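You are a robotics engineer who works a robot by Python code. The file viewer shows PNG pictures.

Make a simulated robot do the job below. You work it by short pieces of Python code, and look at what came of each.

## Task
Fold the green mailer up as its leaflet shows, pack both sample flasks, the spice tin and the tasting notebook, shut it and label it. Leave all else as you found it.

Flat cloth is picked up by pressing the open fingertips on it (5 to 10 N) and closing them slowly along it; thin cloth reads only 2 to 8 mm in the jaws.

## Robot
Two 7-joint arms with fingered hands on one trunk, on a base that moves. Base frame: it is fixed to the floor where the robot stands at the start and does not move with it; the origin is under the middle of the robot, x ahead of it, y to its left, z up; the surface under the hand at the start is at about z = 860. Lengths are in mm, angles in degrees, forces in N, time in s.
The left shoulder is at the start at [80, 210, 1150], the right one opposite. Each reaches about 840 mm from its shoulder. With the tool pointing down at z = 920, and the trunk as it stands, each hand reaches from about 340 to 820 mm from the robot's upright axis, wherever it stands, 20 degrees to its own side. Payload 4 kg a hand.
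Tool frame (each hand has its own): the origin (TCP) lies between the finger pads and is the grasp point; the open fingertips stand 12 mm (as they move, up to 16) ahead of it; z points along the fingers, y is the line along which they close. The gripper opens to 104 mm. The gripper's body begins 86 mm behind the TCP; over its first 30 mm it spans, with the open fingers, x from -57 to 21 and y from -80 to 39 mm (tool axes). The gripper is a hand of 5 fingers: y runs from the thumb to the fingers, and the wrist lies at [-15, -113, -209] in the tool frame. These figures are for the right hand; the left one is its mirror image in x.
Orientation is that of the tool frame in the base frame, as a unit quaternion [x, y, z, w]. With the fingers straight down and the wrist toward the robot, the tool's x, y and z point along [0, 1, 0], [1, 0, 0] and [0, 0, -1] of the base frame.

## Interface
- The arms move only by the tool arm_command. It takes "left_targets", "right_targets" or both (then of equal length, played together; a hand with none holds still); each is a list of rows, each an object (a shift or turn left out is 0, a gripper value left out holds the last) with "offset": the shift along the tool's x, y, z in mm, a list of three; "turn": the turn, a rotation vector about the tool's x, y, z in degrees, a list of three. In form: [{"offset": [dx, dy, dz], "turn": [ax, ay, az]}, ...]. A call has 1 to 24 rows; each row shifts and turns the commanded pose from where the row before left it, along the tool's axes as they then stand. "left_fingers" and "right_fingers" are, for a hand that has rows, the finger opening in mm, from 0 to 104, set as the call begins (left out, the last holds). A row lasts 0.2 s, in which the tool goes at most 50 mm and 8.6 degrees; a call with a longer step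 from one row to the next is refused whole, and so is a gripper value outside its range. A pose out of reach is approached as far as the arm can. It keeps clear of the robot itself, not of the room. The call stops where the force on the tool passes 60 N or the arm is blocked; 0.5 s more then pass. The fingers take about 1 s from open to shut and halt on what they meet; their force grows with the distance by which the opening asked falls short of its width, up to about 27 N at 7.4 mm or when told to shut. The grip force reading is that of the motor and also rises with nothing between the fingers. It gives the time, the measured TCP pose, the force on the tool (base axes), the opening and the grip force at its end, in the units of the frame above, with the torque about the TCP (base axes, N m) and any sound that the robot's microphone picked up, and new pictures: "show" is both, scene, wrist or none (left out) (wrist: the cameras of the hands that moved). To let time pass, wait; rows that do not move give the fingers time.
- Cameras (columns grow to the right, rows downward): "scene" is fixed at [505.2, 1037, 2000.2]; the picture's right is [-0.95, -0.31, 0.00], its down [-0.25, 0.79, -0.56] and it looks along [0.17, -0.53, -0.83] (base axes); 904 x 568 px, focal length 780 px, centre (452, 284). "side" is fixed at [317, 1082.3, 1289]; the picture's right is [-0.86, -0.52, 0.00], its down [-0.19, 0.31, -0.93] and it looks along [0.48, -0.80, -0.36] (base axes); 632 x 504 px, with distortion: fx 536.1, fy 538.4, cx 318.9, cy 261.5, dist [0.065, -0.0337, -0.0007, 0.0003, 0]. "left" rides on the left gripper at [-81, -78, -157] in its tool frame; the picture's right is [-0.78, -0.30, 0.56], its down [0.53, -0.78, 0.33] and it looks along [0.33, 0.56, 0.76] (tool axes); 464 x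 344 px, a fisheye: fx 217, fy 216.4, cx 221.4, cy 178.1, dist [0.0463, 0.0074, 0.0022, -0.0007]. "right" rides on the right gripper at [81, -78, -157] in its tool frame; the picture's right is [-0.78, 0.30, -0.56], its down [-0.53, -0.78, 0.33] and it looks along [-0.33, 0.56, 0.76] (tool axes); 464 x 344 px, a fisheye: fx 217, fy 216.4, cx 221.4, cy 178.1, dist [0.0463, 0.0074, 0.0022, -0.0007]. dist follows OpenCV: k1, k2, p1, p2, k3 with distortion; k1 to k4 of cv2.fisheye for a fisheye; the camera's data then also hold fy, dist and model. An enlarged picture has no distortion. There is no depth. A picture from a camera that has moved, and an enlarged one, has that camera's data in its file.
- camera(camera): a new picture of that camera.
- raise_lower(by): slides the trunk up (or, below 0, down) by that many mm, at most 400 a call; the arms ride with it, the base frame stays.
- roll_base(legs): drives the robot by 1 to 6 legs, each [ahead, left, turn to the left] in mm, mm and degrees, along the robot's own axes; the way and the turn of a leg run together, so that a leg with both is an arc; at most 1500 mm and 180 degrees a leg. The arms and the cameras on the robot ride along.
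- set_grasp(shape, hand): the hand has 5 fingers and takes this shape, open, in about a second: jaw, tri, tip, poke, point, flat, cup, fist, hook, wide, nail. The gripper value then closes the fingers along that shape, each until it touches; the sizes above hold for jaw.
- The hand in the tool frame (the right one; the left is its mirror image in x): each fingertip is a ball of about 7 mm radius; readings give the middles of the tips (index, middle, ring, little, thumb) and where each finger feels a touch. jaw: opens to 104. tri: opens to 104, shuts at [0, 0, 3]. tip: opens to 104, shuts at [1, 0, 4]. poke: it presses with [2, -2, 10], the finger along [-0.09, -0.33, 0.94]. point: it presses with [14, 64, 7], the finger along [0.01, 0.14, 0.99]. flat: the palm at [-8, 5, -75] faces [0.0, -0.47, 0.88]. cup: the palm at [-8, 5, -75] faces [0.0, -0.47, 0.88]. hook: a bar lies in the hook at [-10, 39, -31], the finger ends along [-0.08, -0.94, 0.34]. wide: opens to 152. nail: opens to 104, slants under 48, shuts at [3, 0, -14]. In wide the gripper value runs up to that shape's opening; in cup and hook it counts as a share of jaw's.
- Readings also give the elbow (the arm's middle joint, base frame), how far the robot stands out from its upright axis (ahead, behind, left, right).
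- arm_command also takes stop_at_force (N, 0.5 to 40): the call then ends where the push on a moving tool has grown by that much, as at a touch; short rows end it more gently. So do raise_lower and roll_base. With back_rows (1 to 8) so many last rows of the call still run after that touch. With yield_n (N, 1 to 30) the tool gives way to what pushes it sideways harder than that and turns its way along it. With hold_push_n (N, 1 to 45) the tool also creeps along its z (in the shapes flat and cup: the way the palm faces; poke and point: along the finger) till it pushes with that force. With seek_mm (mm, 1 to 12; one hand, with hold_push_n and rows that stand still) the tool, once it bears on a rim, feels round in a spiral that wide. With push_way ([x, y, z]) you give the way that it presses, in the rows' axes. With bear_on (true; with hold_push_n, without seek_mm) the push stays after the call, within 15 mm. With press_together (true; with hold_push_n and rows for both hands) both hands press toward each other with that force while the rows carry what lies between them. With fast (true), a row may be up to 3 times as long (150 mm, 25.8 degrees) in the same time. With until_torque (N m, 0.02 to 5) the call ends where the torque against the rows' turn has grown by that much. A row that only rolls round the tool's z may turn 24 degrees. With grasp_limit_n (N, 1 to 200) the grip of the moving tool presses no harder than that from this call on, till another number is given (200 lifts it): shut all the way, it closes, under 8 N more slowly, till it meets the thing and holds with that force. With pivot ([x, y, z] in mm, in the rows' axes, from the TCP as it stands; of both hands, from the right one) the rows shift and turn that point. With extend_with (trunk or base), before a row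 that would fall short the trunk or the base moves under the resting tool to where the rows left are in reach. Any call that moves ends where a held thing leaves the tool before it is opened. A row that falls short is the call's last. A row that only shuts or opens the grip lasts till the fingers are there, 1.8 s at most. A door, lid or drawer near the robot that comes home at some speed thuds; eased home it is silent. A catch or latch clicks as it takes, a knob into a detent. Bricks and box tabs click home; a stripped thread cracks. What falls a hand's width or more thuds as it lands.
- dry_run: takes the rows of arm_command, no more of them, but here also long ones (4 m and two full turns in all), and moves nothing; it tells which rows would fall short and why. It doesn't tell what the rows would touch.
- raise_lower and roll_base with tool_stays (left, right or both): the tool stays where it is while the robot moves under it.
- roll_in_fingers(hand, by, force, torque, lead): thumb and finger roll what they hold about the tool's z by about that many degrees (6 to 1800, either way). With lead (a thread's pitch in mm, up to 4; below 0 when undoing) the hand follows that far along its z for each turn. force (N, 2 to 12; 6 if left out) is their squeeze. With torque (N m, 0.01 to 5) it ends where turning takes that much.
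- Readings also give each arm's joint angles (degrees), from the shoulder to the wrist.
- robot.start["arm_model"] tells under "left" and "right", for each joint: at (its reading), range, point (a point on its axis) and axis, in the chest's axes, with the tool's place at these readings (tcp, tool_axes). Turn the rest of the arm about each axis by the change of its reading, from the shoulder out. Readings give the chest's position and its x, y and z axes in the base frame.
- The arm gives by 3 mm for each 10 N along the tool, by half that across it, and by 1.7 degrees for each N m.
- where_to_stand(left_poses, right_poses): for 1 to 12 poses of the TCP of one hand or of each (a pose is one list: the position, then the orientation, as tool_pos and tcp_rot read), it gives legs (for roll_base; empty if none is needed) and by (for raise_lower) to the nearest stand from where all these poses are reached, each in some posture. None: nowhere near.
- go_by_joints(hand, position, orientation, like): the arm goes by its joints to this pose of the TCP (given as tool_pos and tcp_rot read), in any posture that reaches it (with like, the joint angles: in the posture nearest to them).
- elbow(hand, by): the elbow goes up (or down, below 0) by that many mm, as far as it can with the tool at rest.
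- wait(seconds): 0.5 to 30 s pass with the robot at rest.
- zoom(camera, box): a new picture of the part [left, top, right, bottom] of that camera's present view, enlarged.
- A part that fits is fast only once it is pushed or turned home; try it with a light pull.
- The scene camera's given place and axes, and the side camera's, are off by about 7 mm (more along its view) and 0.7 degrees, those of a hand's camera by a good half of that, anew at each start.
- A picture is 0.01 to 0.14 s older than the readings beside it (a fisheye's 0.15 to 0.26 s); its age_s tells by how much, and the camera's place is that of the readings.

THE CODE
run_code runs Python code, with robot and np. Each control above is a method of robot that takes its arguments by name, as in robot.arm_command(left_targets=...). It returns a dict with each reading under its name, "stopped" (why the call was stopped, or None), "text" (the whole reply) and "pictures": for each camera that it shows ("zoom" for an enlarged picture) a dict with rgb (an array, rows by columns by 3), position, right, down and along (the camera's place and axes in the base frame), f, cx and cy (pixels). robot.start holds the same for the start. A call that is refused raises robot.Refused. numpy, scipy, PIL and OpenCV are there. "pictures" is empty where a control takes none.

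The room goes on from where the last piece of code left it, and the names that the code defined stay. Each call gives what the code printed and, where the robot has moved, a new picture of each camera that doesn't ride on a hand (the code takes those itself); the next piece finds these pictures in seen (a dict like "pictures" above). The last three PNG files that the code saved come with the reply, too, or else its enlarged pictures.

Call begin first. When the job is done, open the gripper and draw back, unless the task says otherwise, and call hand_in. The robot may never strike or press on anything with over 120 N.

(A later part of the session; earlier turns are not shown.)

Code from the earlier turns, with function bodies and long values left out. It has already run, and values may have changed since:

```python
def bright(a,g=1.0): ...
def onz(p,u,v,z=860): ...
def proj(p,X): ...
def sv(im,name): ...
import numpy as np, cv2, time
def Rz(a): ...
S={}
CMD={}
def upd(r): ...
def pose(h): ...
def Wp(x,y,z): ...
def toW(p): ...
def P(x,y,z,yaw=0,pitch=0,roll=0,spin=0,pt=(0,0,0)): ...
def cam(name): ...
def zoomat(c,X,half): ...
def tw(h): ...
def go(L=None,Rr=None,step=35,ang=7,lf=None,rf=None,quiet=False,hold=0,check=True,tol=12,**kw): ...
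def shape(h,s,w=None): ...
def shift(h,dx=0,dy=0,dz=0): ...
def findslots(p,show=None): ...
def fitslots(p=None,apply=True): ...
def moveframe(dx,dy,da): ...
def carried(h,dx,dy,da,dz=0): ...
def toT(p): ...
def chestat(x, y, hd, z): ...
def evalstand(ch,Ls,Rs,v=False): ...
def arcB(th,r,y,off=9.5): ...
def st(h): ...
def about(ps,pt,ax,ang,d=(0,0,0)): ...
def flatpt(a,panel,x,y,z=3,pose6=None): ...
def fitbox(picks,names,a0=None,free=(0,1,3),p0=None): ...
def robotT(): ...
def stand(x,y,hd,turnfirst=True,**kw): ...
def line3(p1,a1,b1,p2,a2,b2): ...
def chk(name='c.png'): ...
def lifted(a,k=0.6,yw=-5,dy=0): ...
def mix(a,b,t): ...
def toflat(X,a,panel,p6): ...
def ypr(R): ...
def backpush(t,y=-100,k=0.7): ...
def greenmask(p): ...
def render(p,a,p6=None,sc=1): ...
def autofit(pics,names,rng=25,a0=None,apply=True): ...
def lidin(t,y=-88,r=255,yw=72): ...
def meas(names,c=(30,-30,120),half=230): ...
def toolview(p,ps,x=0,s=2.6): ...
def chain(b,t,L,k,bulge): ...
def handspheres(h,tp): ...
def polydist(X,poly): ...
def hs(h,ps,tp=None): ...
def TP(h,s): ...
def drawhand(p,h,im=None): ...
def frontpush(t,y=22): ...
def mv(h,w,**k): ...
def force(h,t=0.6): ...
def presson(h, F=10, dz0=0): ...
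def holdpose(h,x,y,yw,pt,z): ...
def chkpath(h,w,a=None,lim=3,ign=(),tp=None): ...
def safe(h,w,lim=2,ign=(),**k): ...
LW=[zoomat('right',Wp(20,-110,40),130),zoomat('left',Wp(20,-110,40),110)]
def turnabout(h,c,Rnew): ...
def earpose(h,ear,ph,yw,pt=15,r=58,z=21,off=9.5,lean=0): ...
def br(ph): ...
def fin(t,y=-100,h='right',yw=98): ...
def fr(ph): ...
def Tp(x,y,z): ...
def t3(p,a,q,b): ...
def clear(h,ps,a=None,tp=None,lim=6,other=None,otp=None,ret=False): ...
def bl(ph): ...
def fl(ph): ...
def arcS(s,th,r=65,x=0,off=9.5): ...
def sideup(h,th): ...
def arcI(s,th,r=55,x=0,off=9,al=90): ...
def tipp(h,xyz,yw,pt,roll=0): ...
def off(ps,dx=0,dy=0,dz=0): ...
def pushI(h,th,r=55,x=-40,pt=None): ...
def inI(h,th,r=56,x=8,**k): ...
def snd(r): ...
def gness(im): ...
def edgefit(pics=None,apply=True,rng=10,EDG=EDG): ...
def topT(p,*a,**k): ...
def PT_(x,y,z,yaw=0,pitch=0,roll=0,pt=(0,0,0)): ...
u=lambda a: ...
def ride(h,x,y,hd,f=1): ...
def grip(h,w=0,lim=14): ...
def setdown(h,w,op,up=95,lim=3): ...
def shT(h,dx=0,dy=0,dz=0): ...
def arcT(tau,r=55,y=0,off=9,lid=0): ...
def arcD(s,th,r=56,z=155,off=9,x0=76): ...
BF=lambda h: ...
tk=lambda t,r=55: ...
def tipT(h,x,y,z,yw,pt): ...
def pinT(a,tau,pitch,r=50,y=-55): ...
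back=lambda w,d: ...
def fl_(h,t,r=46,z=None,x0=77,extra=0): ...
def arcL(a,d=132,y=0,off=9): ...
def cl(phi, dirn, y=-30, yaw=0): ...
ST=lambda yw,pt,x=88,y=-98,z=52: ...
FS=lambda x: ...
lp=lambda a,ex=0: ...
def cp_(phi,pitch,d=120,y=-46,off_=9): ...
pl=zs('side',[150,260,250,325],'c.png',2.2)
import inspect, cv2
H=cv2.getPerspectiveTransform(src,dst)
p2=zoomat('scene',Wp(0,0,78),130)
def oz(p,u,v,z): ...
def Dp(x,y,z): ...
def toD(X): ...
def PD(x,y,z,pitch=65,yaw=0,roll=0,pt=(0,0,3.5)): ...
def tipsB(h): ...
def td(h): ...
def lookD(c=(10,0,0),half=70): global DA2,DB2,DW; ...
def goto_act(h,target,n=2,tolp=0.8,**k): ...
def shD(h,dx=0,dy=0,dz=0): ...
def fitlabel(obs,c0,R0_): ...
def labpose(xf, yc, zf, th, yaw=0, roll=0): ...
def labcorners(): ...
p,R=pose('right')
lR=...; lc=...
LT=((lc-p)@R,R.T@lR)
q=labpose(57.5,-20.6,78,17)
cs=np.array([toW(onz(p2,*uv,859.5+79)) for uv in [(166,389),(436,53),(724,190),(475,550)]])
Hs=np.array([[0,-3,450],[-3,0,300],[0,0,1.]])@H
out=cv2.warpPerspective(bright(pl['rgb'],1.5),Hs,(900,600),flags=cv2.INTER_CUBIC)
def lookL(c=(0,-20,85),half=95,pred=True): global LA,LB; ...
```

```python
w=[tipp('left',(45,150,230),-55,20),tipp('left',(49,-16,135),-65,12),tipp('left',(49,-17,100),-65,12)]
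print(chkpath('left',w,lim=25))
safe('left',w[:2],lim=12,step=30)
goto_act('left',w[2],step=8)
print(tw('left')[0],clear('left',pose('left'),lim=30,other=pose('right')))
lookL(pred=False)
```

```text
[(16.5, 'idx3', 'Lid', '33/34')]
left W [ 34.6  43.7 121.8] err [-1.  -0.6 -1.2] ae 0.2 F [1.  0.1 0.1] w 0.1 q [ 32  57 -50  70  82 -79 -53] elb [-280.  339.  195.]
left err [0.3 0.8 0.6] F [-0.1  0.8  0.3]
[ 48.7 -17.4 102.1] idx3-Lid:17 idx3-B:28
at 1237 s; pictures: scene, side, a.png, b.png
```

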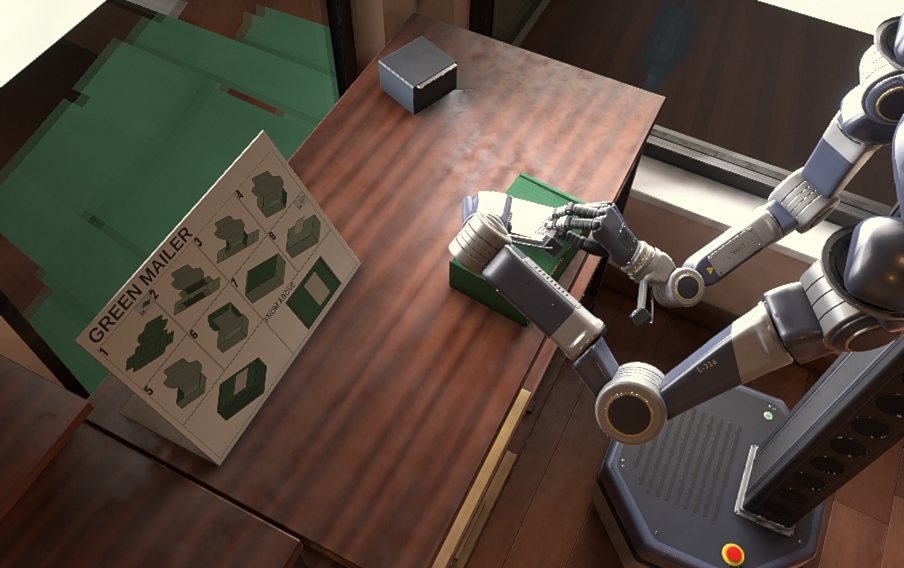

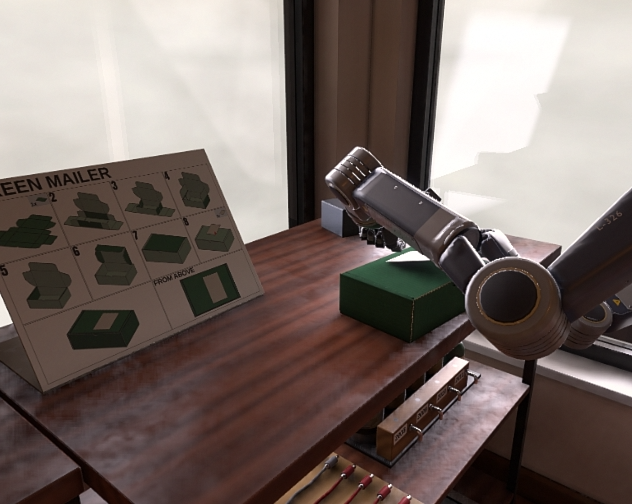

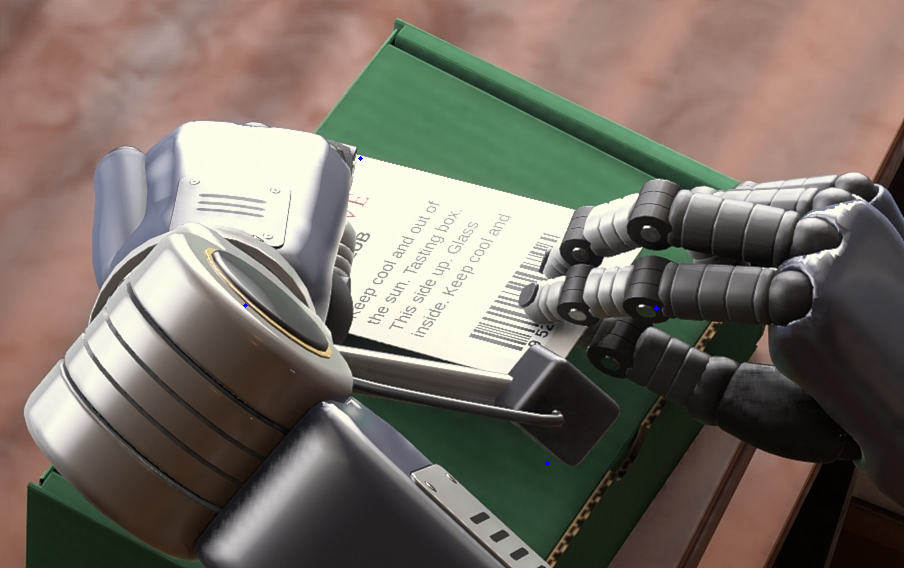

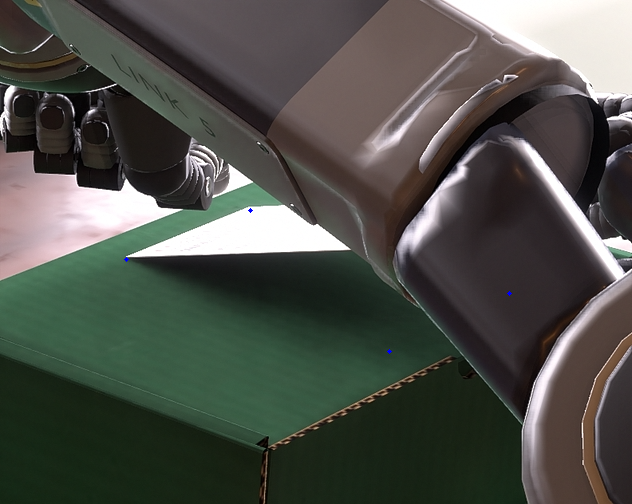

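```python
S.pop('left_touch',None)
mv('left',shift('left',dx=-1,dz=-9),step=4,quiet=True,check=False)
for i in range(9):
    r=mv('left',shift('left',dz=-1.5),step=2,quiet=True,check=False,hold=1); snd(r)
    f=force('left'); print(tw('left')[0],f,r.get('left_touch'))
    if f[2]>2.5: break
print('right',force('right'),S['right_touch'])
def lookW(c=(0,-17,80),half=85):
    global LW,LA,LB
    LW=zoomat('left',Wp(*c),half); LA=zoomat('scene',Wp(*c),half); RW=cam('right')
    for p,n in((LW,'a'),(LA,'b')):
        im=np.ascontiguousarray(bright(p['rgb'],1.0))
        for x in(55.8,-58.8):
            for y in(20.5,-55.5):
                u,v=proj(p,Wp(x,y,76.7+x*0.024))[0]; cv2.circle(im,(int(round(u)),int(round(v))),2,(0,0,255),-1)
        sv(im if n=='b' else cv2.resize(im,None,fx=1.6,fy=1.6,interpolation=cv2.INTER_CUBIC),n+'.png')
lookW()
```

```text
[ 45.7 -18.   92.3] [ 0.6 -0.   0.9] None
[ 44.7 -18.6  89.8] [-0.3 -0.4  0.2] None
[ 47.4 -19.1  87.4] [-0.5 -0.5  0.3] [[-15.6, 61.2, 6.5], None, None, None, None]
[ 45.9 -18.7  87. ] [-0.5 -0.9  2.4] [[-15.3, 60.7, 4.8], None, None, None, None]
[ 46.2 -18.2  85.7] [0.2 0.6 2.4] [[-15.2, 62.3, 3.9], None, None, None, None]
[ 46.8 -17.8  84.9] [-0.1 -2.3  5. ] [[-15.5, 61.8, 3.5], None, None, None, None]
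right [ 0.3  0.1 -1. ] [[8.5, -0.4, 2.5], [-9.8, -1.0, 3.6], None, None, [-0.5, 0.1, 2.4]]
at 1246 s; pictures: scene, side, a.png, b.png
```

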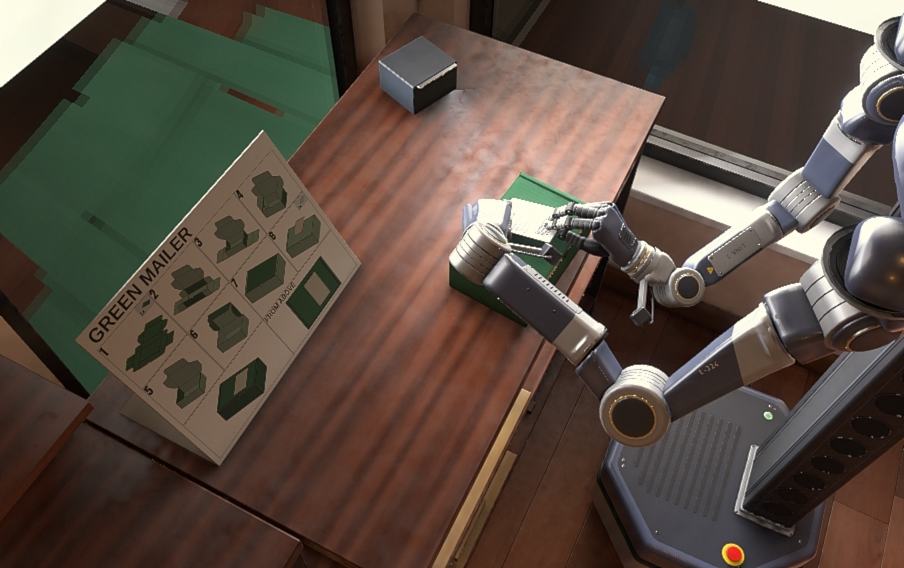

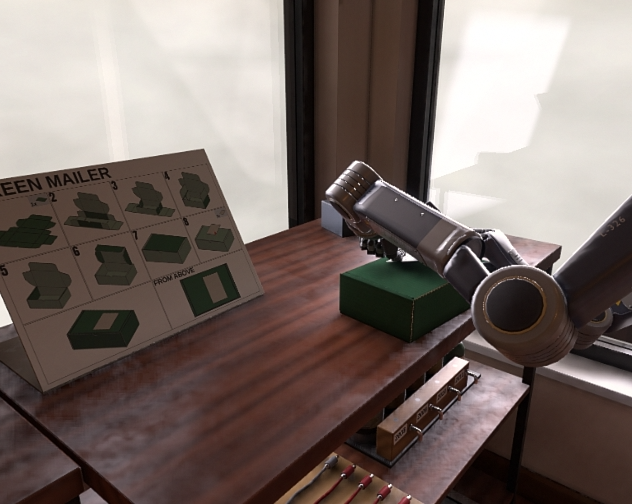

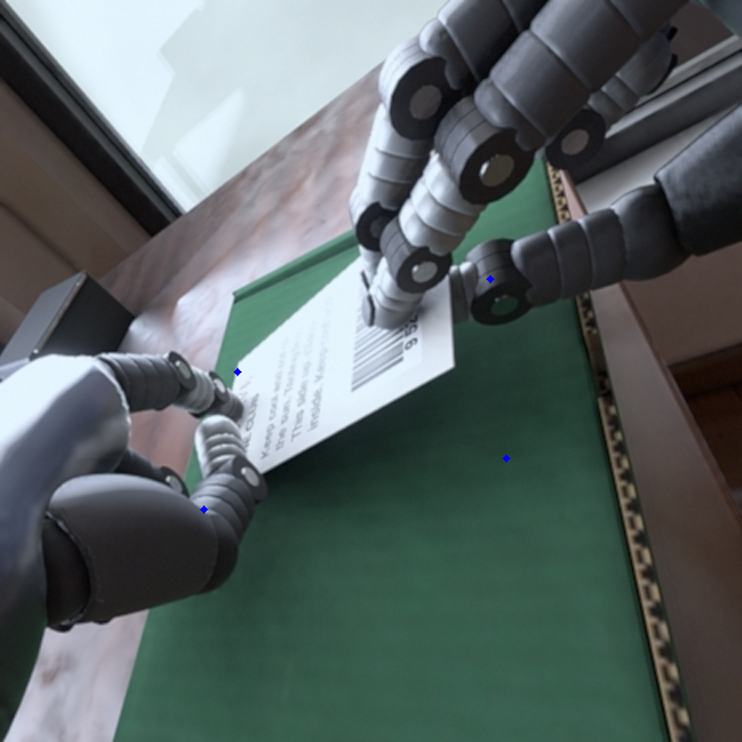

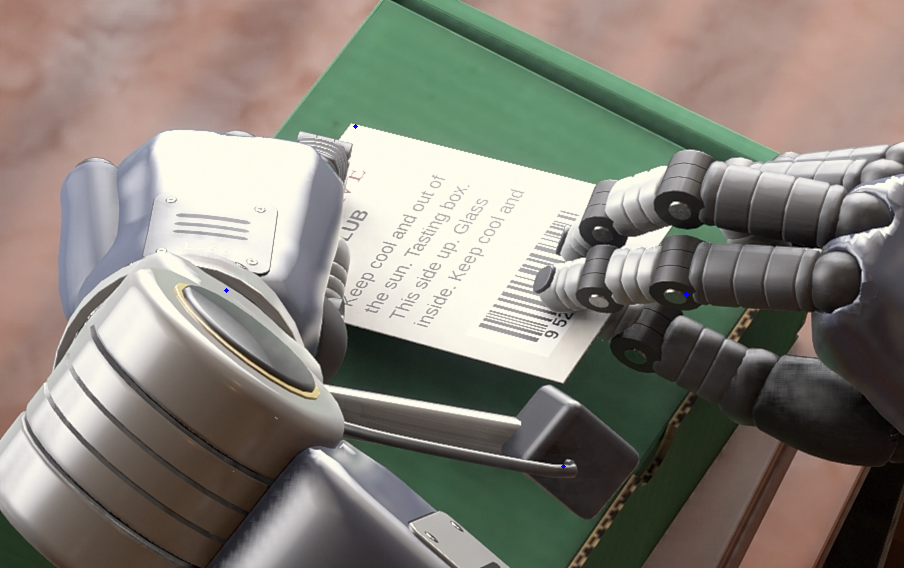

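```python
r=go(Rr=shift('right',dz=2),rf=9,hold=4,quiet=True,check=False); snd(r)
print(S['right_width'],r.get('right_touch'),force('right'),force('left'),clear('right',pose('right'),lim=12))
for i in range(4):
    r=mv('right',shift('right',dx=-9,dz=0.5),step=3,quiet=True,check=False); snd(r)
    print(tw('right')[[0,4]],r.get('right_touch'),force('right'),force('left'),tw('left')[0])
lookW()
```

```text
9.6 [None, None, None, None, [-0.5, -4.5, 2.2]] [ 0.3  0.3 -0.8] [ 0.4 -1.4  5.7] th2-F:6 th2-Lid:10 th2-T:10 th1-F:10 th3-Lid:10
[[-44.9  -8.2 119.2]
 [-50.6 -16.2  99.2]] [None, None, None, None, [0.0, -1.8, 2.5]] [ 1.1  0.2 -0.6] [0.  0.6 5. ] [ 47.7 -17.8  85.8]
[[-54.5  -9.5 120.1]
 [-58.8 -17.9  99.6]] [None, None, None, None, [-0.4, -4.3, 5.6]] [ 0.3 -0.6 -0.5] [-0.2 -0.1  5.1] [ 47.7 -18.5  86. ]
[[-61.6  -9.9 120.7]
 [-67.1 -18.   99.5]] None [0.9 0.8 0.6] [-1.   0.3  3.3] [ 44.9 -16.4  82.9]
[[-72.   -8.1 122.6]
 [-76.5 -17.1  98.4]] None [-0.3  0.6  0.1] [-0.9  0.8  2.4] [ 45.  -16.7  82.8]
at 1258 s; pictures: scene, side, a.png, b.png
```

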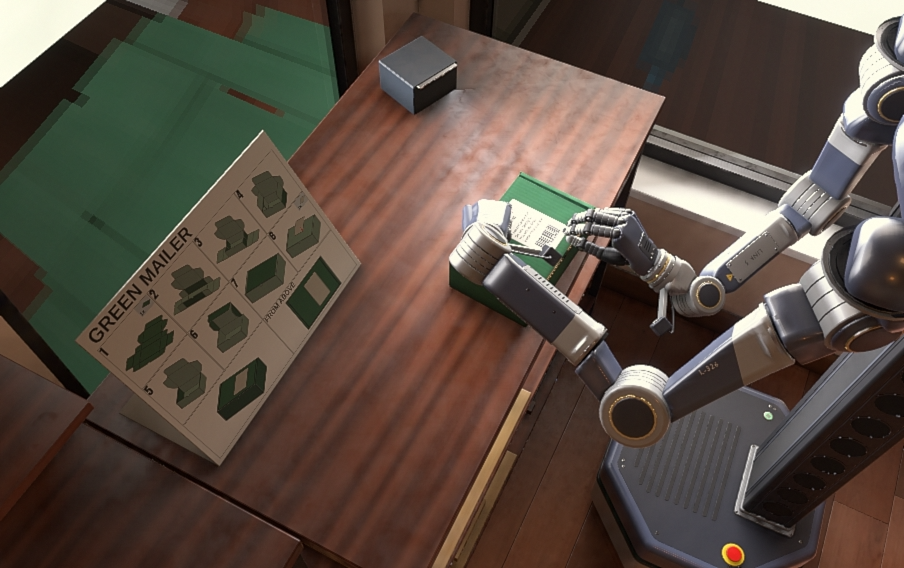

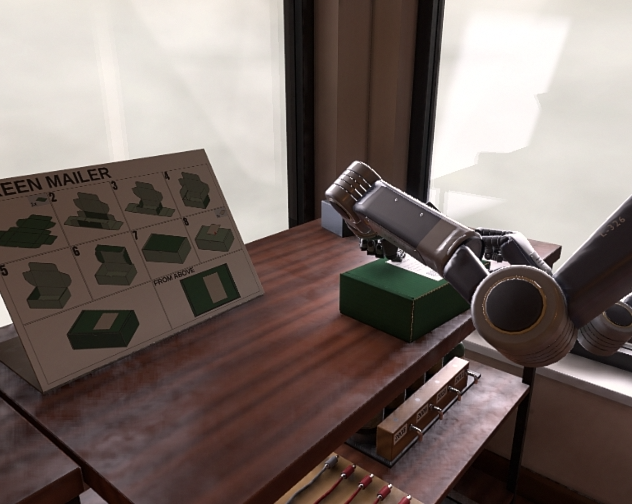

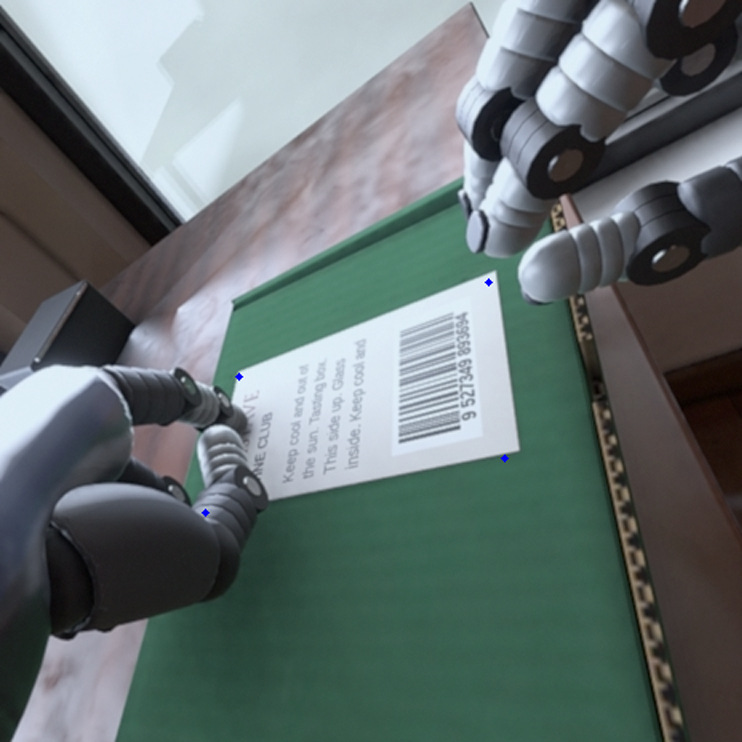

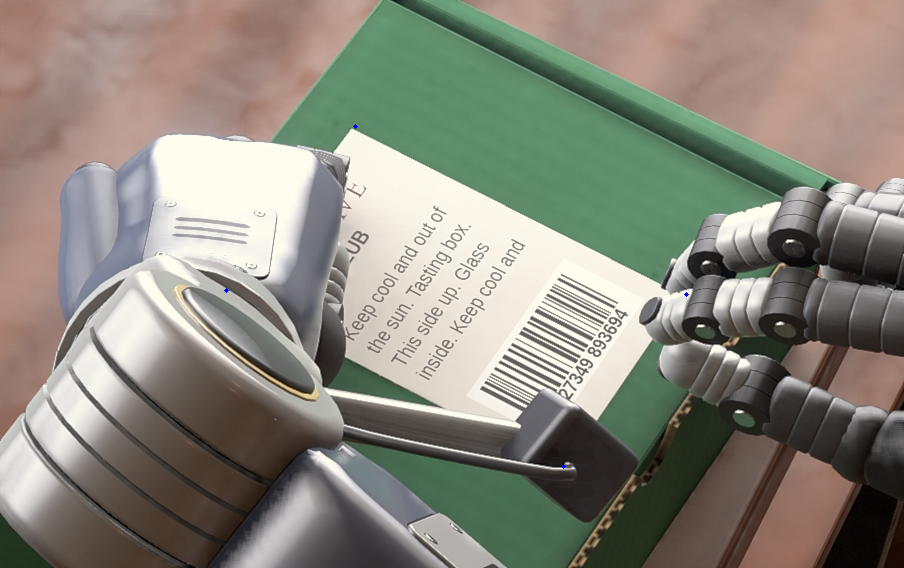

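```python
presson('left',8); r=upd(robot.wait(seconds=1.0)); snd(r); print(r.get('heard'))
safe('right',[shift('right',dx=-10,dz=30),P(-90,-150,170,10,55),P(-90,-280,190,20,35)],lim=4,step=25)
def dab(x,y,F=8,yaw=-65,pitch=12,hold=0.8):
    t=tw('left')[0]
    mv('left',[shift('left',dz=98-toW(CMD['left'][0]+CMD['left'][1]@np.array(S['left_fingertips'][0]))[2])],step=6,quiet=True,check=False,tol=20)
    mv('left',tipp('left',(x,y,97),yaw,pitch),step=20,quiet=True)
    zs_=76.7+x*0.024+7.5
    mv('left',tipp('left',(x,y,zs_),yaw,pitch),step=4,quiet=True,check=False)
    presson('left',F); r=upd(robot.wait(seconds=hold)); snd(r)
dab(0,-17.5,9,hold=1.5)
lookW()
```

```text
left press 7.7 tip [ 47.6 -16.8  81.5] [[-13.6, 62.2, 4.0], None, None, None, None]
None
right W [ -89.4 -280.3  189.7] err [ 0.6 -0.3 -0.3] ae 0.3 F [-0.2  0.1 -0.4] w 9.5 q [-27 -17  44 144  34 -60 -15] elb [-575. -258.   87.]
left press 9.2 tip [  0.4 -19.6  80.3] [[-14.0, 63.5, 4.3], None, None, None, None]
at 1275 s; pictures: scene, side, a.png, b.png
```

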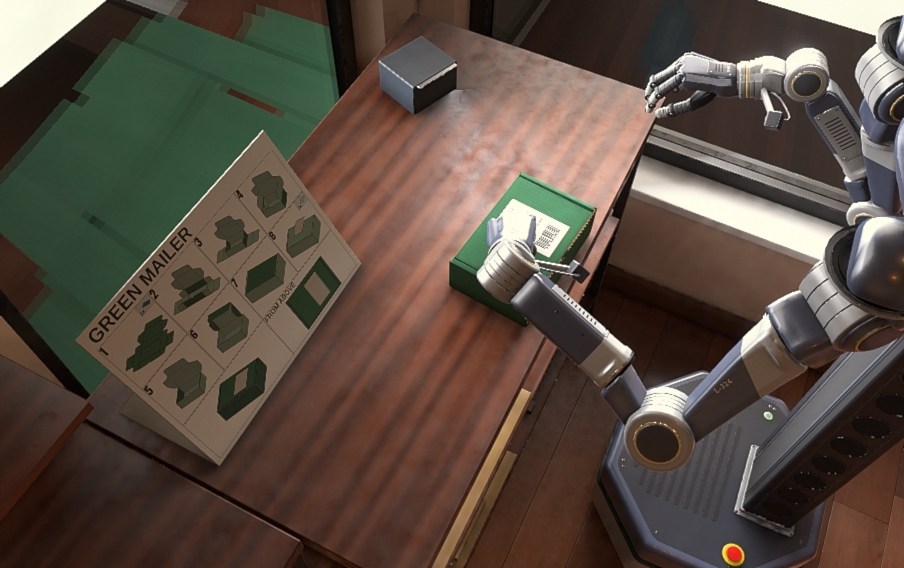

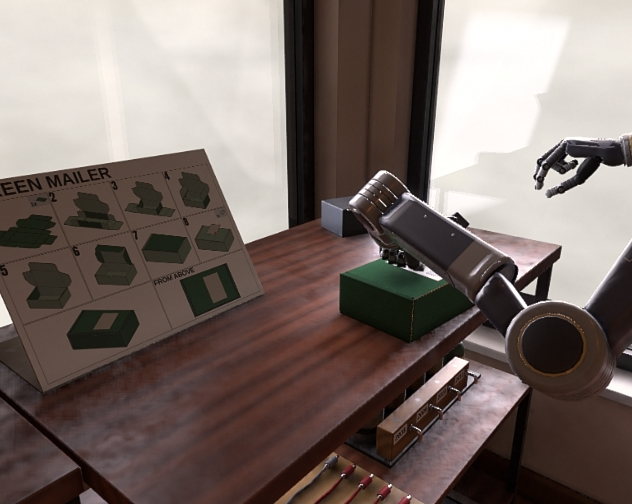

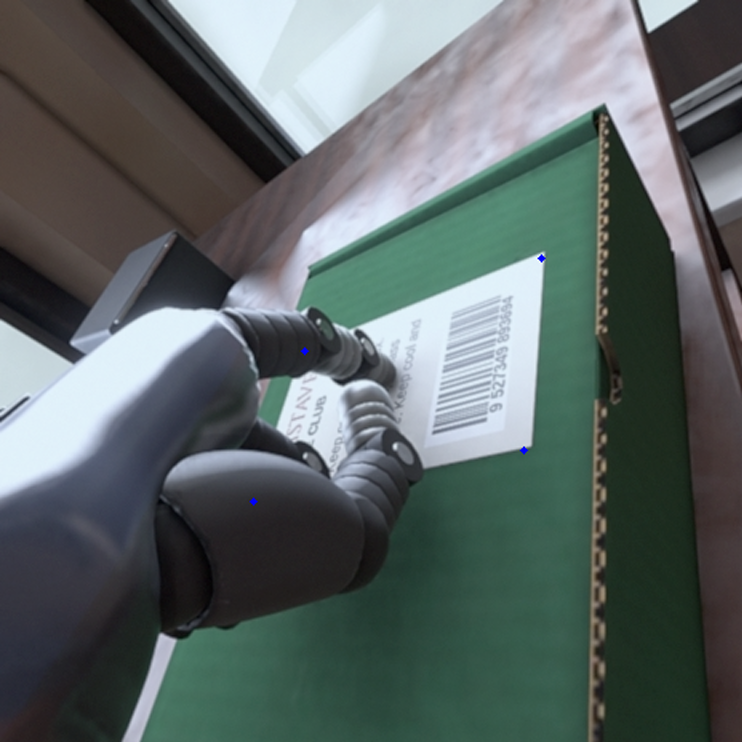

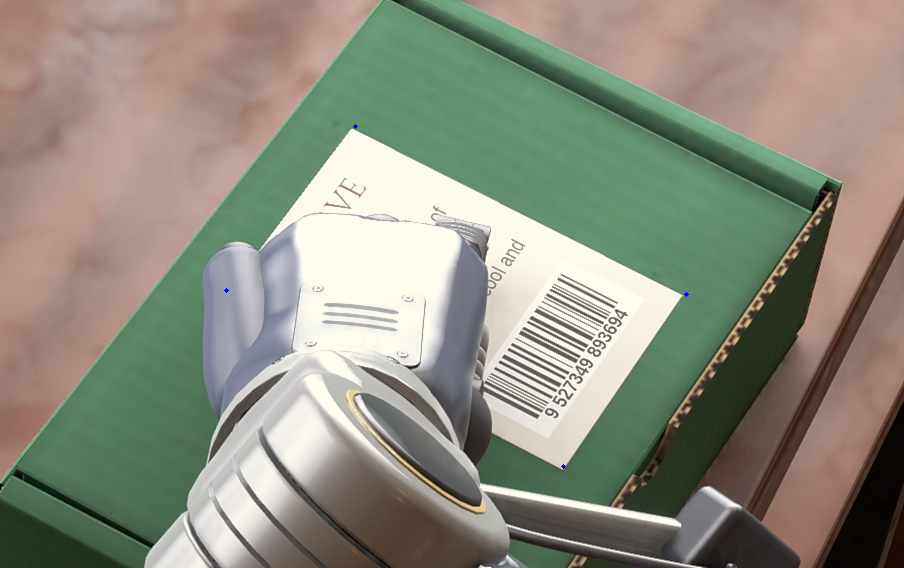

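```python
pts=[(45,-45),(45,10),(15,10),(15,-45),(-17,-45),(-17,10),(-48,10),(-48,-17.5),(-48,-45),(-25,-17.5),(25,-17.5)]
for x,y in pts: 
    dab(x,y,8,hold=0.7)
mv('left',shift('left',dz=25),step=6,quiet=True,check=False,tol=20)
safe('left',[tipp('left',(20,100,170),-55,15),P(-40,330,200,-25,20)],lim=8)
lookL(pred=False,c=(0,0,70),half=125)
```

```text
left press 9.3 tip [ 44.9 -47.3  81.8] [[-13.7, 63.3, 4.0], None, None, None, None]
left press 8.3 tip [45.4 10.1 82. ] [[-13.1, 61.5, 4.1], None, None, None, None]
left press 7.3 tip [14.5  7.  81.8] [[-14.2, 62.6, 4.2], None, None, None, None]
left press 8.3 tip [ 15.4 -48.5  81.5] [[-13.6, 62.5, 3.7], None, None, None, None]
left press 7.3 tip [-18.4 -48.2  82.7] [[-13.1, 61.6, 3.7], None, None, None, None]
left press 9.9 tip [-17.2   8.4  79.7] [[-13.4, 62.9, 4.1], None, None, None, None]
left press 8.8 tip [-47.3   8.2  78.3] [[-14.3, 61.9, 4.0], None, None, None, None]
left press 8.8 tip [-47.3 -19.6  78.8] [[-14.8, 62.9, 3.9], None, None, None, None]
left press 7.2 tip [-46.8 -49.   79.3] [[-13.3, 63.5, 2.9], None, None, None, None]
left press 6.6 tip [-23.9 -21.1  80.5] [[-14.5, 61.9, 3.7], None, None, None, None]
left press 8.9 tip [ 27.  -19.6  82.6] [[-14.1, 62.5, 2.8], None, None, None, None]
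left W [-38.8 327.1 196.2] err [ 1.2 -2.9 -3.8] ae 0.3 F [-0.5  0.2  0.4] w 96.0 q [ 66  54 -37  80  79 -83 -44] elb [-400.  415.  182.]
at 1371 s; pictures: scene, side, a.png, b.png
```

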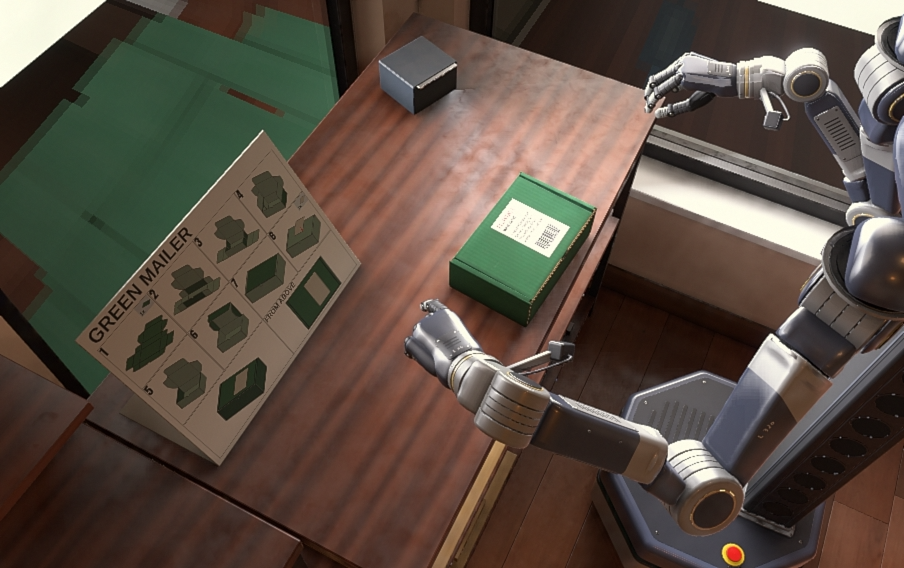

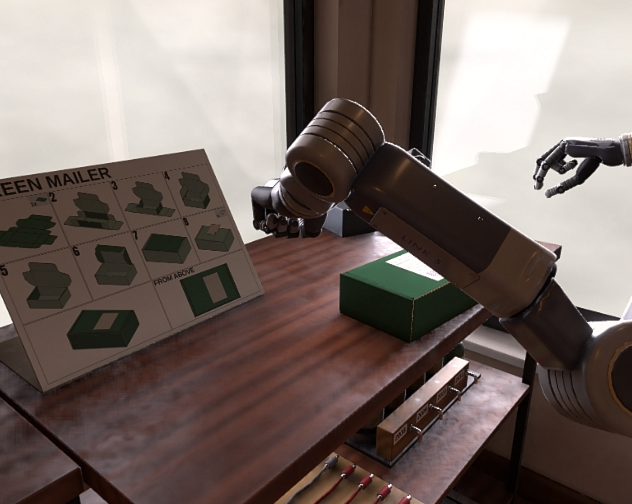

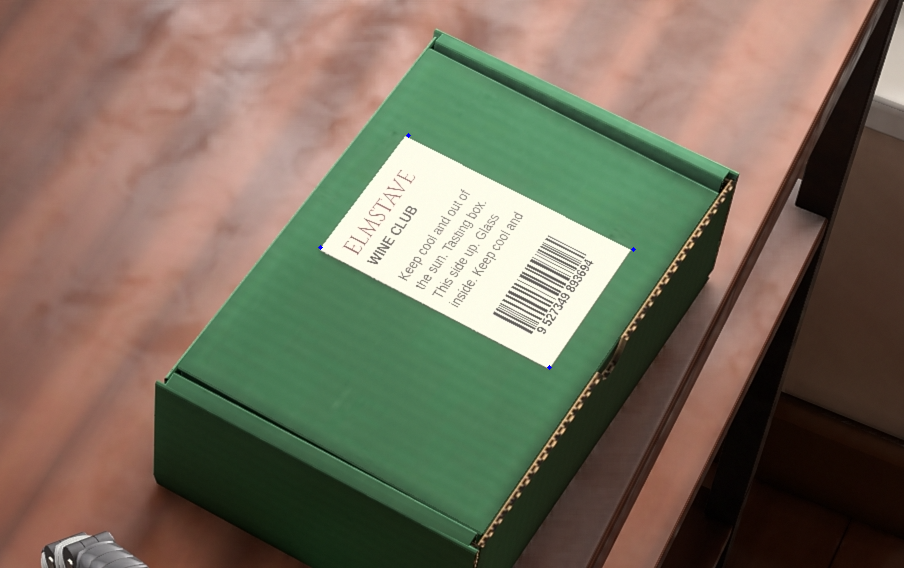

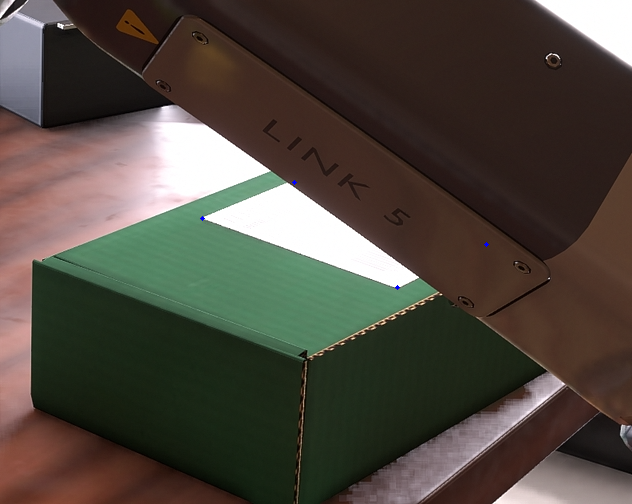

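```python
L0=LA
safe('left',[tipp('left',(20,100,170),-55,15),tipp('left',(0,-17.5,110),-65,12)],lim=8)
dab(0,-17.5,14,hold=1.5)
dab(-25,0,4,hold=0.5)
for i in range(4):
    r=mv('left',shift('left',dx=3),step=3,quiet=True,check=False,tol=20); print(tw('left')[0],force('left'))
mv('left',shift('left',dz=25),step=6,quiet=True,check=False,tol=20)
safe('left',[tipp('left',(20,100,170),-55,15),P(-40,300,200,-25,20)],lim=8)
lookL(pred=False,c=(0,0,70),half=125)
d=cv2.absdiff(cv2.GaussianBlur(L0['rgb'],(5,5),0),cv2.GaussianBlur(LA['rgb'],(5,5),0)); sv(np.clip(d*4.,0,255).astype(np.uint8),'c.png')
```

```text
left W [-13.5  42.4  98.1] err [-0.1 -0.5  0.1] ae 0.2 F [-0.4 -0.   0.3] w 96.0 q [ 40  48 -53  82  78 -80 -51] elb [-328.  344.  159.]
left press 13.0 tip [  1.6 -20.7  80.7] [[-14.1, 63.2, 3.8], None, None, None, None]
left press 2.8 tip [-22.3  -3.7  81.3] [[-12.5, 62.2, 4.8], None, None, None, None]
[-23.1  -2.3  80.2] [-1.5  0.   3. ]
[-19.3  -2.7  80.7] [-1.5 -1.3  2.3]
[-16.2  -1.2  82.2] [-1.2  1.   2.1]
[-14.9  -2.6  81.3] [-1.2  0.3  2.4]
left W [-37.7 298.2 198.9] err [ 2.3 -1.8 -1.1] ae 0.3 F [-0.1  0.6  0.3] w 0.0 q [ 66  52 -39  86  77 -81 -39] elb [-402.  408.  172.]
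at 1397 s; pictures: scene, side, a.png, b.png, c.png
```

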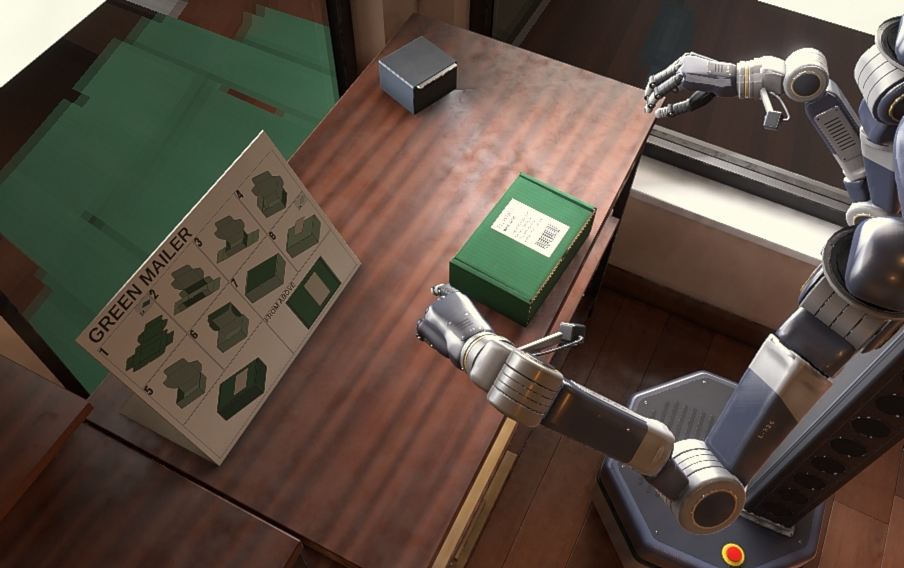

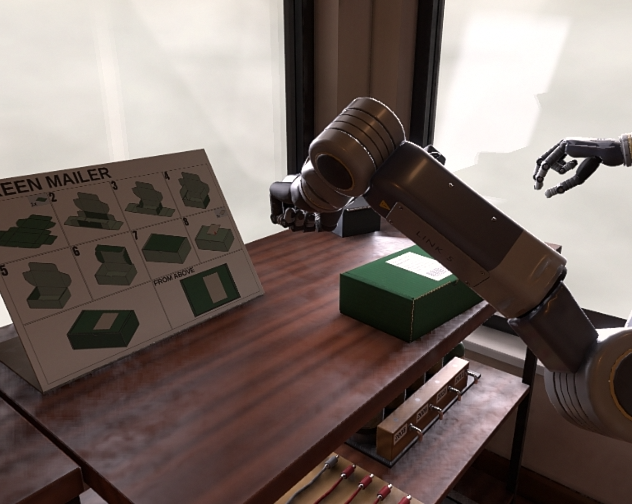

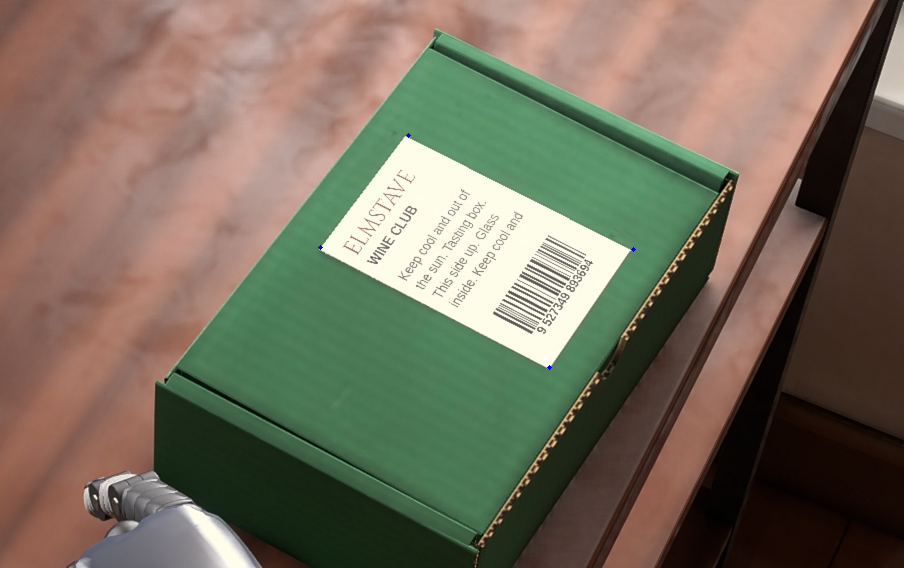

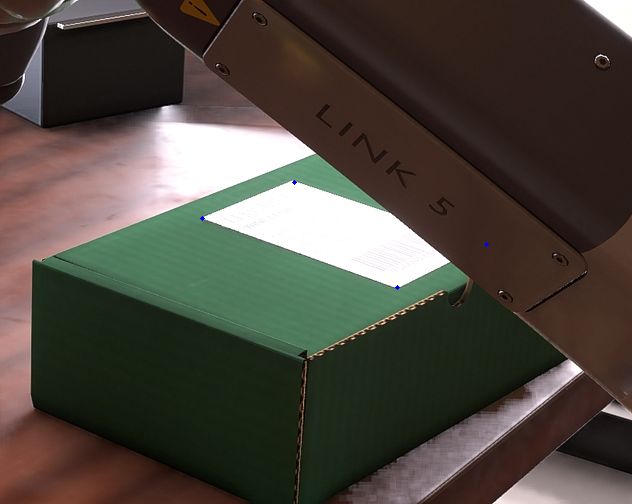

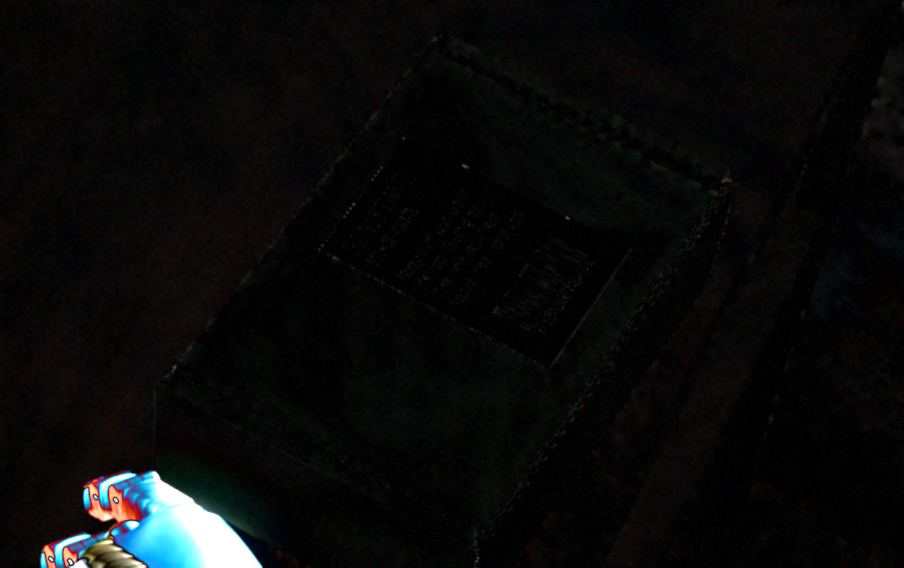

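```python
w=[tipp('left',(-110,120,150),-30,25),tipp('left',(-110,4,110),-25,30),tipp('left',(-100,3,38),-25,35)]
print(chkpath('left',w,lim=20))
safe('left',w,lim=6,step=25)
for i in range(5):
    r=mv('left',shift('left',dx=8),step=4,quiet=True,check=False); snd(r); print(tw('left')[0],force('left'),r.get('left_touch'))
    if np.linalg.norm(force('left'))>6: break
mv('left',shift('left',dx=-20),step=8,quiet=True,check=False)
mv('left',shift('left',dx=-15,dz=100),step=20)
lookL(pred=False,c=(15,0,60),half=135)
```

```text
[(13.0, 'idx3', 'F', '34/35'), (17.0, 'idx2', 'F', '34/35'), (17.7, 'idx3', 'T', '34/35')]
left W [-140.2   35.6    2.8] err [ 0.2 -1.  -0.6] ae 0.3 F [ 0.1  1.1 -0.5] w 0.0 q [ 78 -36 -33 112  54 -78 -96] elb [-529.    9.  139.]
[-91.    0.8  38.7] [ 0.3 -0.7  0. ] None
[-83.9  -1.   36.4] [-1.   0.2 -0.3] [[-11.1, 69.2, 4.9], None, None, None, None]
[-75.9   2.   38.2] [-1.7  0.2  0.4] [[-9.6, 69.3, 5.1], None, None, None, None]
[-65.9   2.   36.7] [-0.9 -0.9  0.3] [[-11.0, 68.8, 5.0], None, None, None, None]
[-58.2  -0.6  38.3] [-0.7 -0.9 -0.3] [[-10.1, 69.1, 4.2], None, None, None, None]
left W [-133.8   33.8  104.3] err [ 1.6 -2.8  0.9] ae 0.2 F [-1.  -1.1 -0.2] w 0.1 q [ 80 -34 -46 128  46 -83 -74] elb [-523.   23.  127.]
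at 1415 s; pictures: scene, side, a.png, b.png
```

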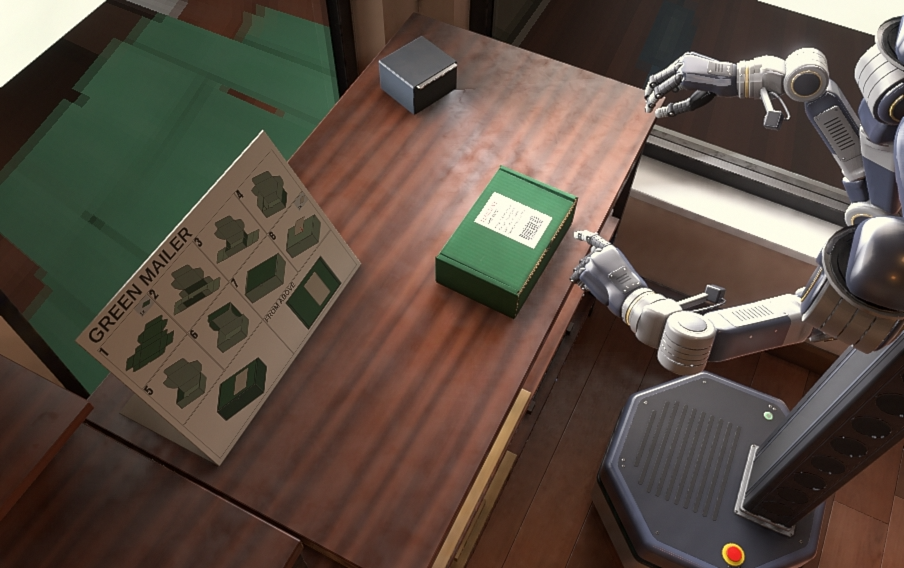

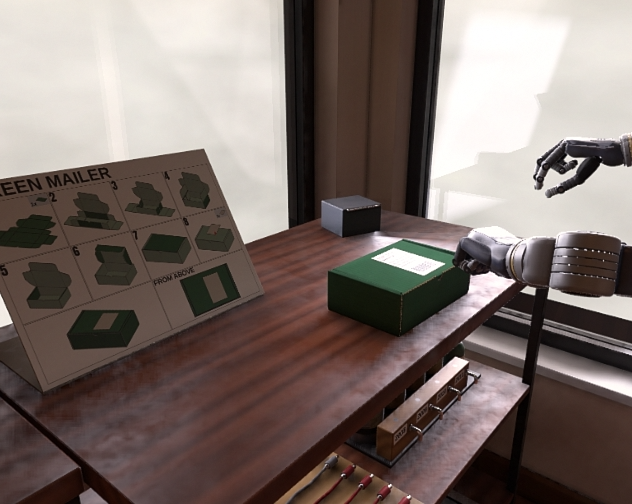

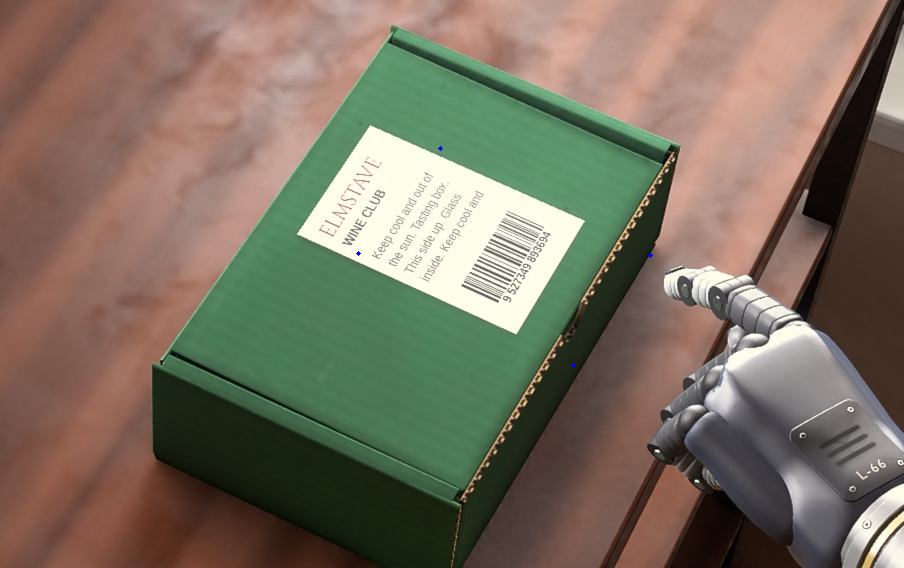

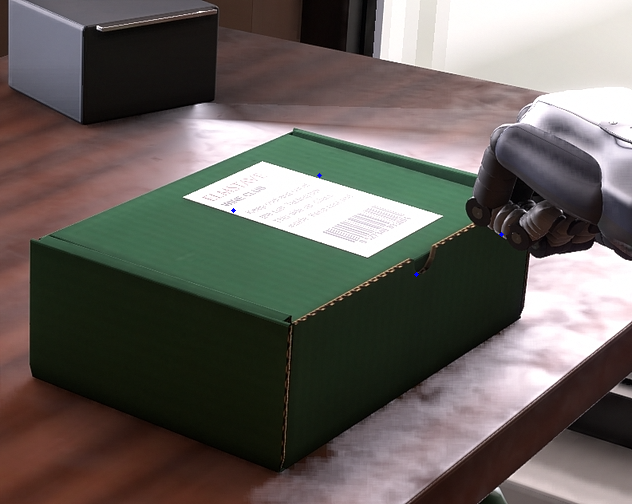

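```python
moveframe_ok=True
safe('left',[P(-120,130,190,-25,30),P(-130,290,260,-15,25)],lim=10)
safe('right',P(-90,-290,260,20,30),lim=10)
shape('left','jaw',100); shape('right','jaw',100)
r=upd(robot.wait(seconds=8)); snd(r)
print(force('left'),force('right'))
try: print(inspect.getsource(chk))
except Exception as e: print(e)
chk()
```

```text
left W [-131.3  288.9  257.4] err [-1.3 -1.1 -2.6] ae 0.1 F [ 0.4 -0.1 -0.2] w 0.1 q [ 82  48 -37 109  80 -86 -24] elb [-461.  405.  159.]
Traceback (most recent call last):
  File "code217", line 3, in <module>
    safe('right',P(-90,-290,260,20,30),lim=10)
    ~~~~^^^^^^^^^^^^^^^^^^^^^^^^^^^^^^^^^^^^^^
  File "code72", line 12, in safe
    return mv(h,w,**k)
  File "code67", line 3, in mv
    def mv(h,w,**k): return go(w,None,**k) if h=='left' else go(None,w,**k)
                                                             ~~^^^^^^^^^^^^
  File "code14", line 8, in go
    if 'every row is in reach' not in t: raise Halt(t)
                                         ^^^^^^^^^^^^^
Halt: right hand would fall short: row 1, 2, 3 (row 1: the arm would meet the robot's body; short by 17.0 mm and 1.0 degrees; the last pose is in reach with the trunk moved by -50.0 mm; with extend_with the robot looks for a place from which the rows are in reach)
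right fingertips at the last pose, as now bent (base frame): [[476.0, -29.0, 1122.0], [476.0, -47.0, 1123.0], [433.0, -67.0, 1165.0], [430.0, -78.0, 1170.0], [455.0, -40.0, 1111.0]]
at 1417 s; pictures: scene, side
```

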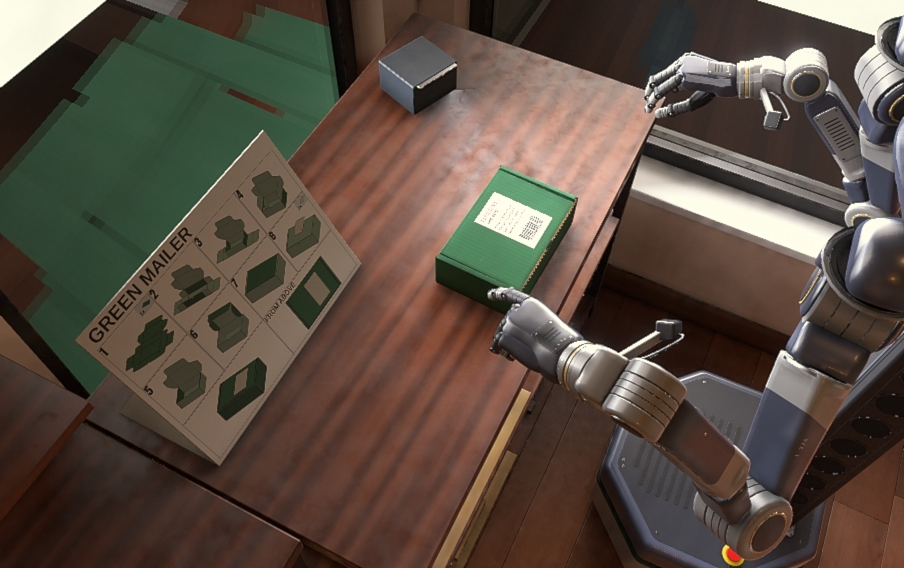

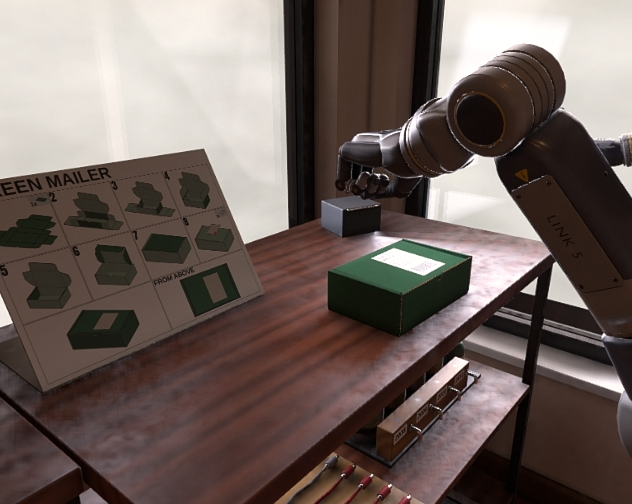

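```python
shape('left','jaw',100); shape('right','jaw',100)
stand(-640,-15.5,0.4)
r=upd(robot.wait(seconds=8)); snd(r)
print(force('left'),force('right'))
chk()
```

```text
left jaw [[-6.0, 56.9, 3.3], [11.5, 57.5, 3.9], [27.1, 57.4, 0.8], [43.5, 55.7, -18.0], [-0.2, -57.7, 2.2]] 98.3
right jaw [[6.3, 55.1, 3.9], [-11.3, 56.7, 4.0], [-27.7, 58.2, 1.8], [-43.4, 56.0, -19.6], [-0.1, -58.2, 1.8]] 95.2
None [-635.8  -14.6    0.2]
left W [-207.7  277.   258.1] err [0. 0. 0.] ae 0.0 F [-0.3  0.1  0.3] w 98.3 q [ 82  48 -37 109  80 -86 -24] elb [-540.  410.  156.]
right W [-167.7 -291.9  190.2] err [0. 0. 0.] ae 0.0 F [ 0.2  0.6 -0.2] w 95.2 q [-27 -16  44 144  34 -61 -15] elb [-648. -254.   87.]
[-0.4  0.7  0.3] [-0.1  0.5 -0.2]
at 1434 s; pictures: scene, side, c.png
```

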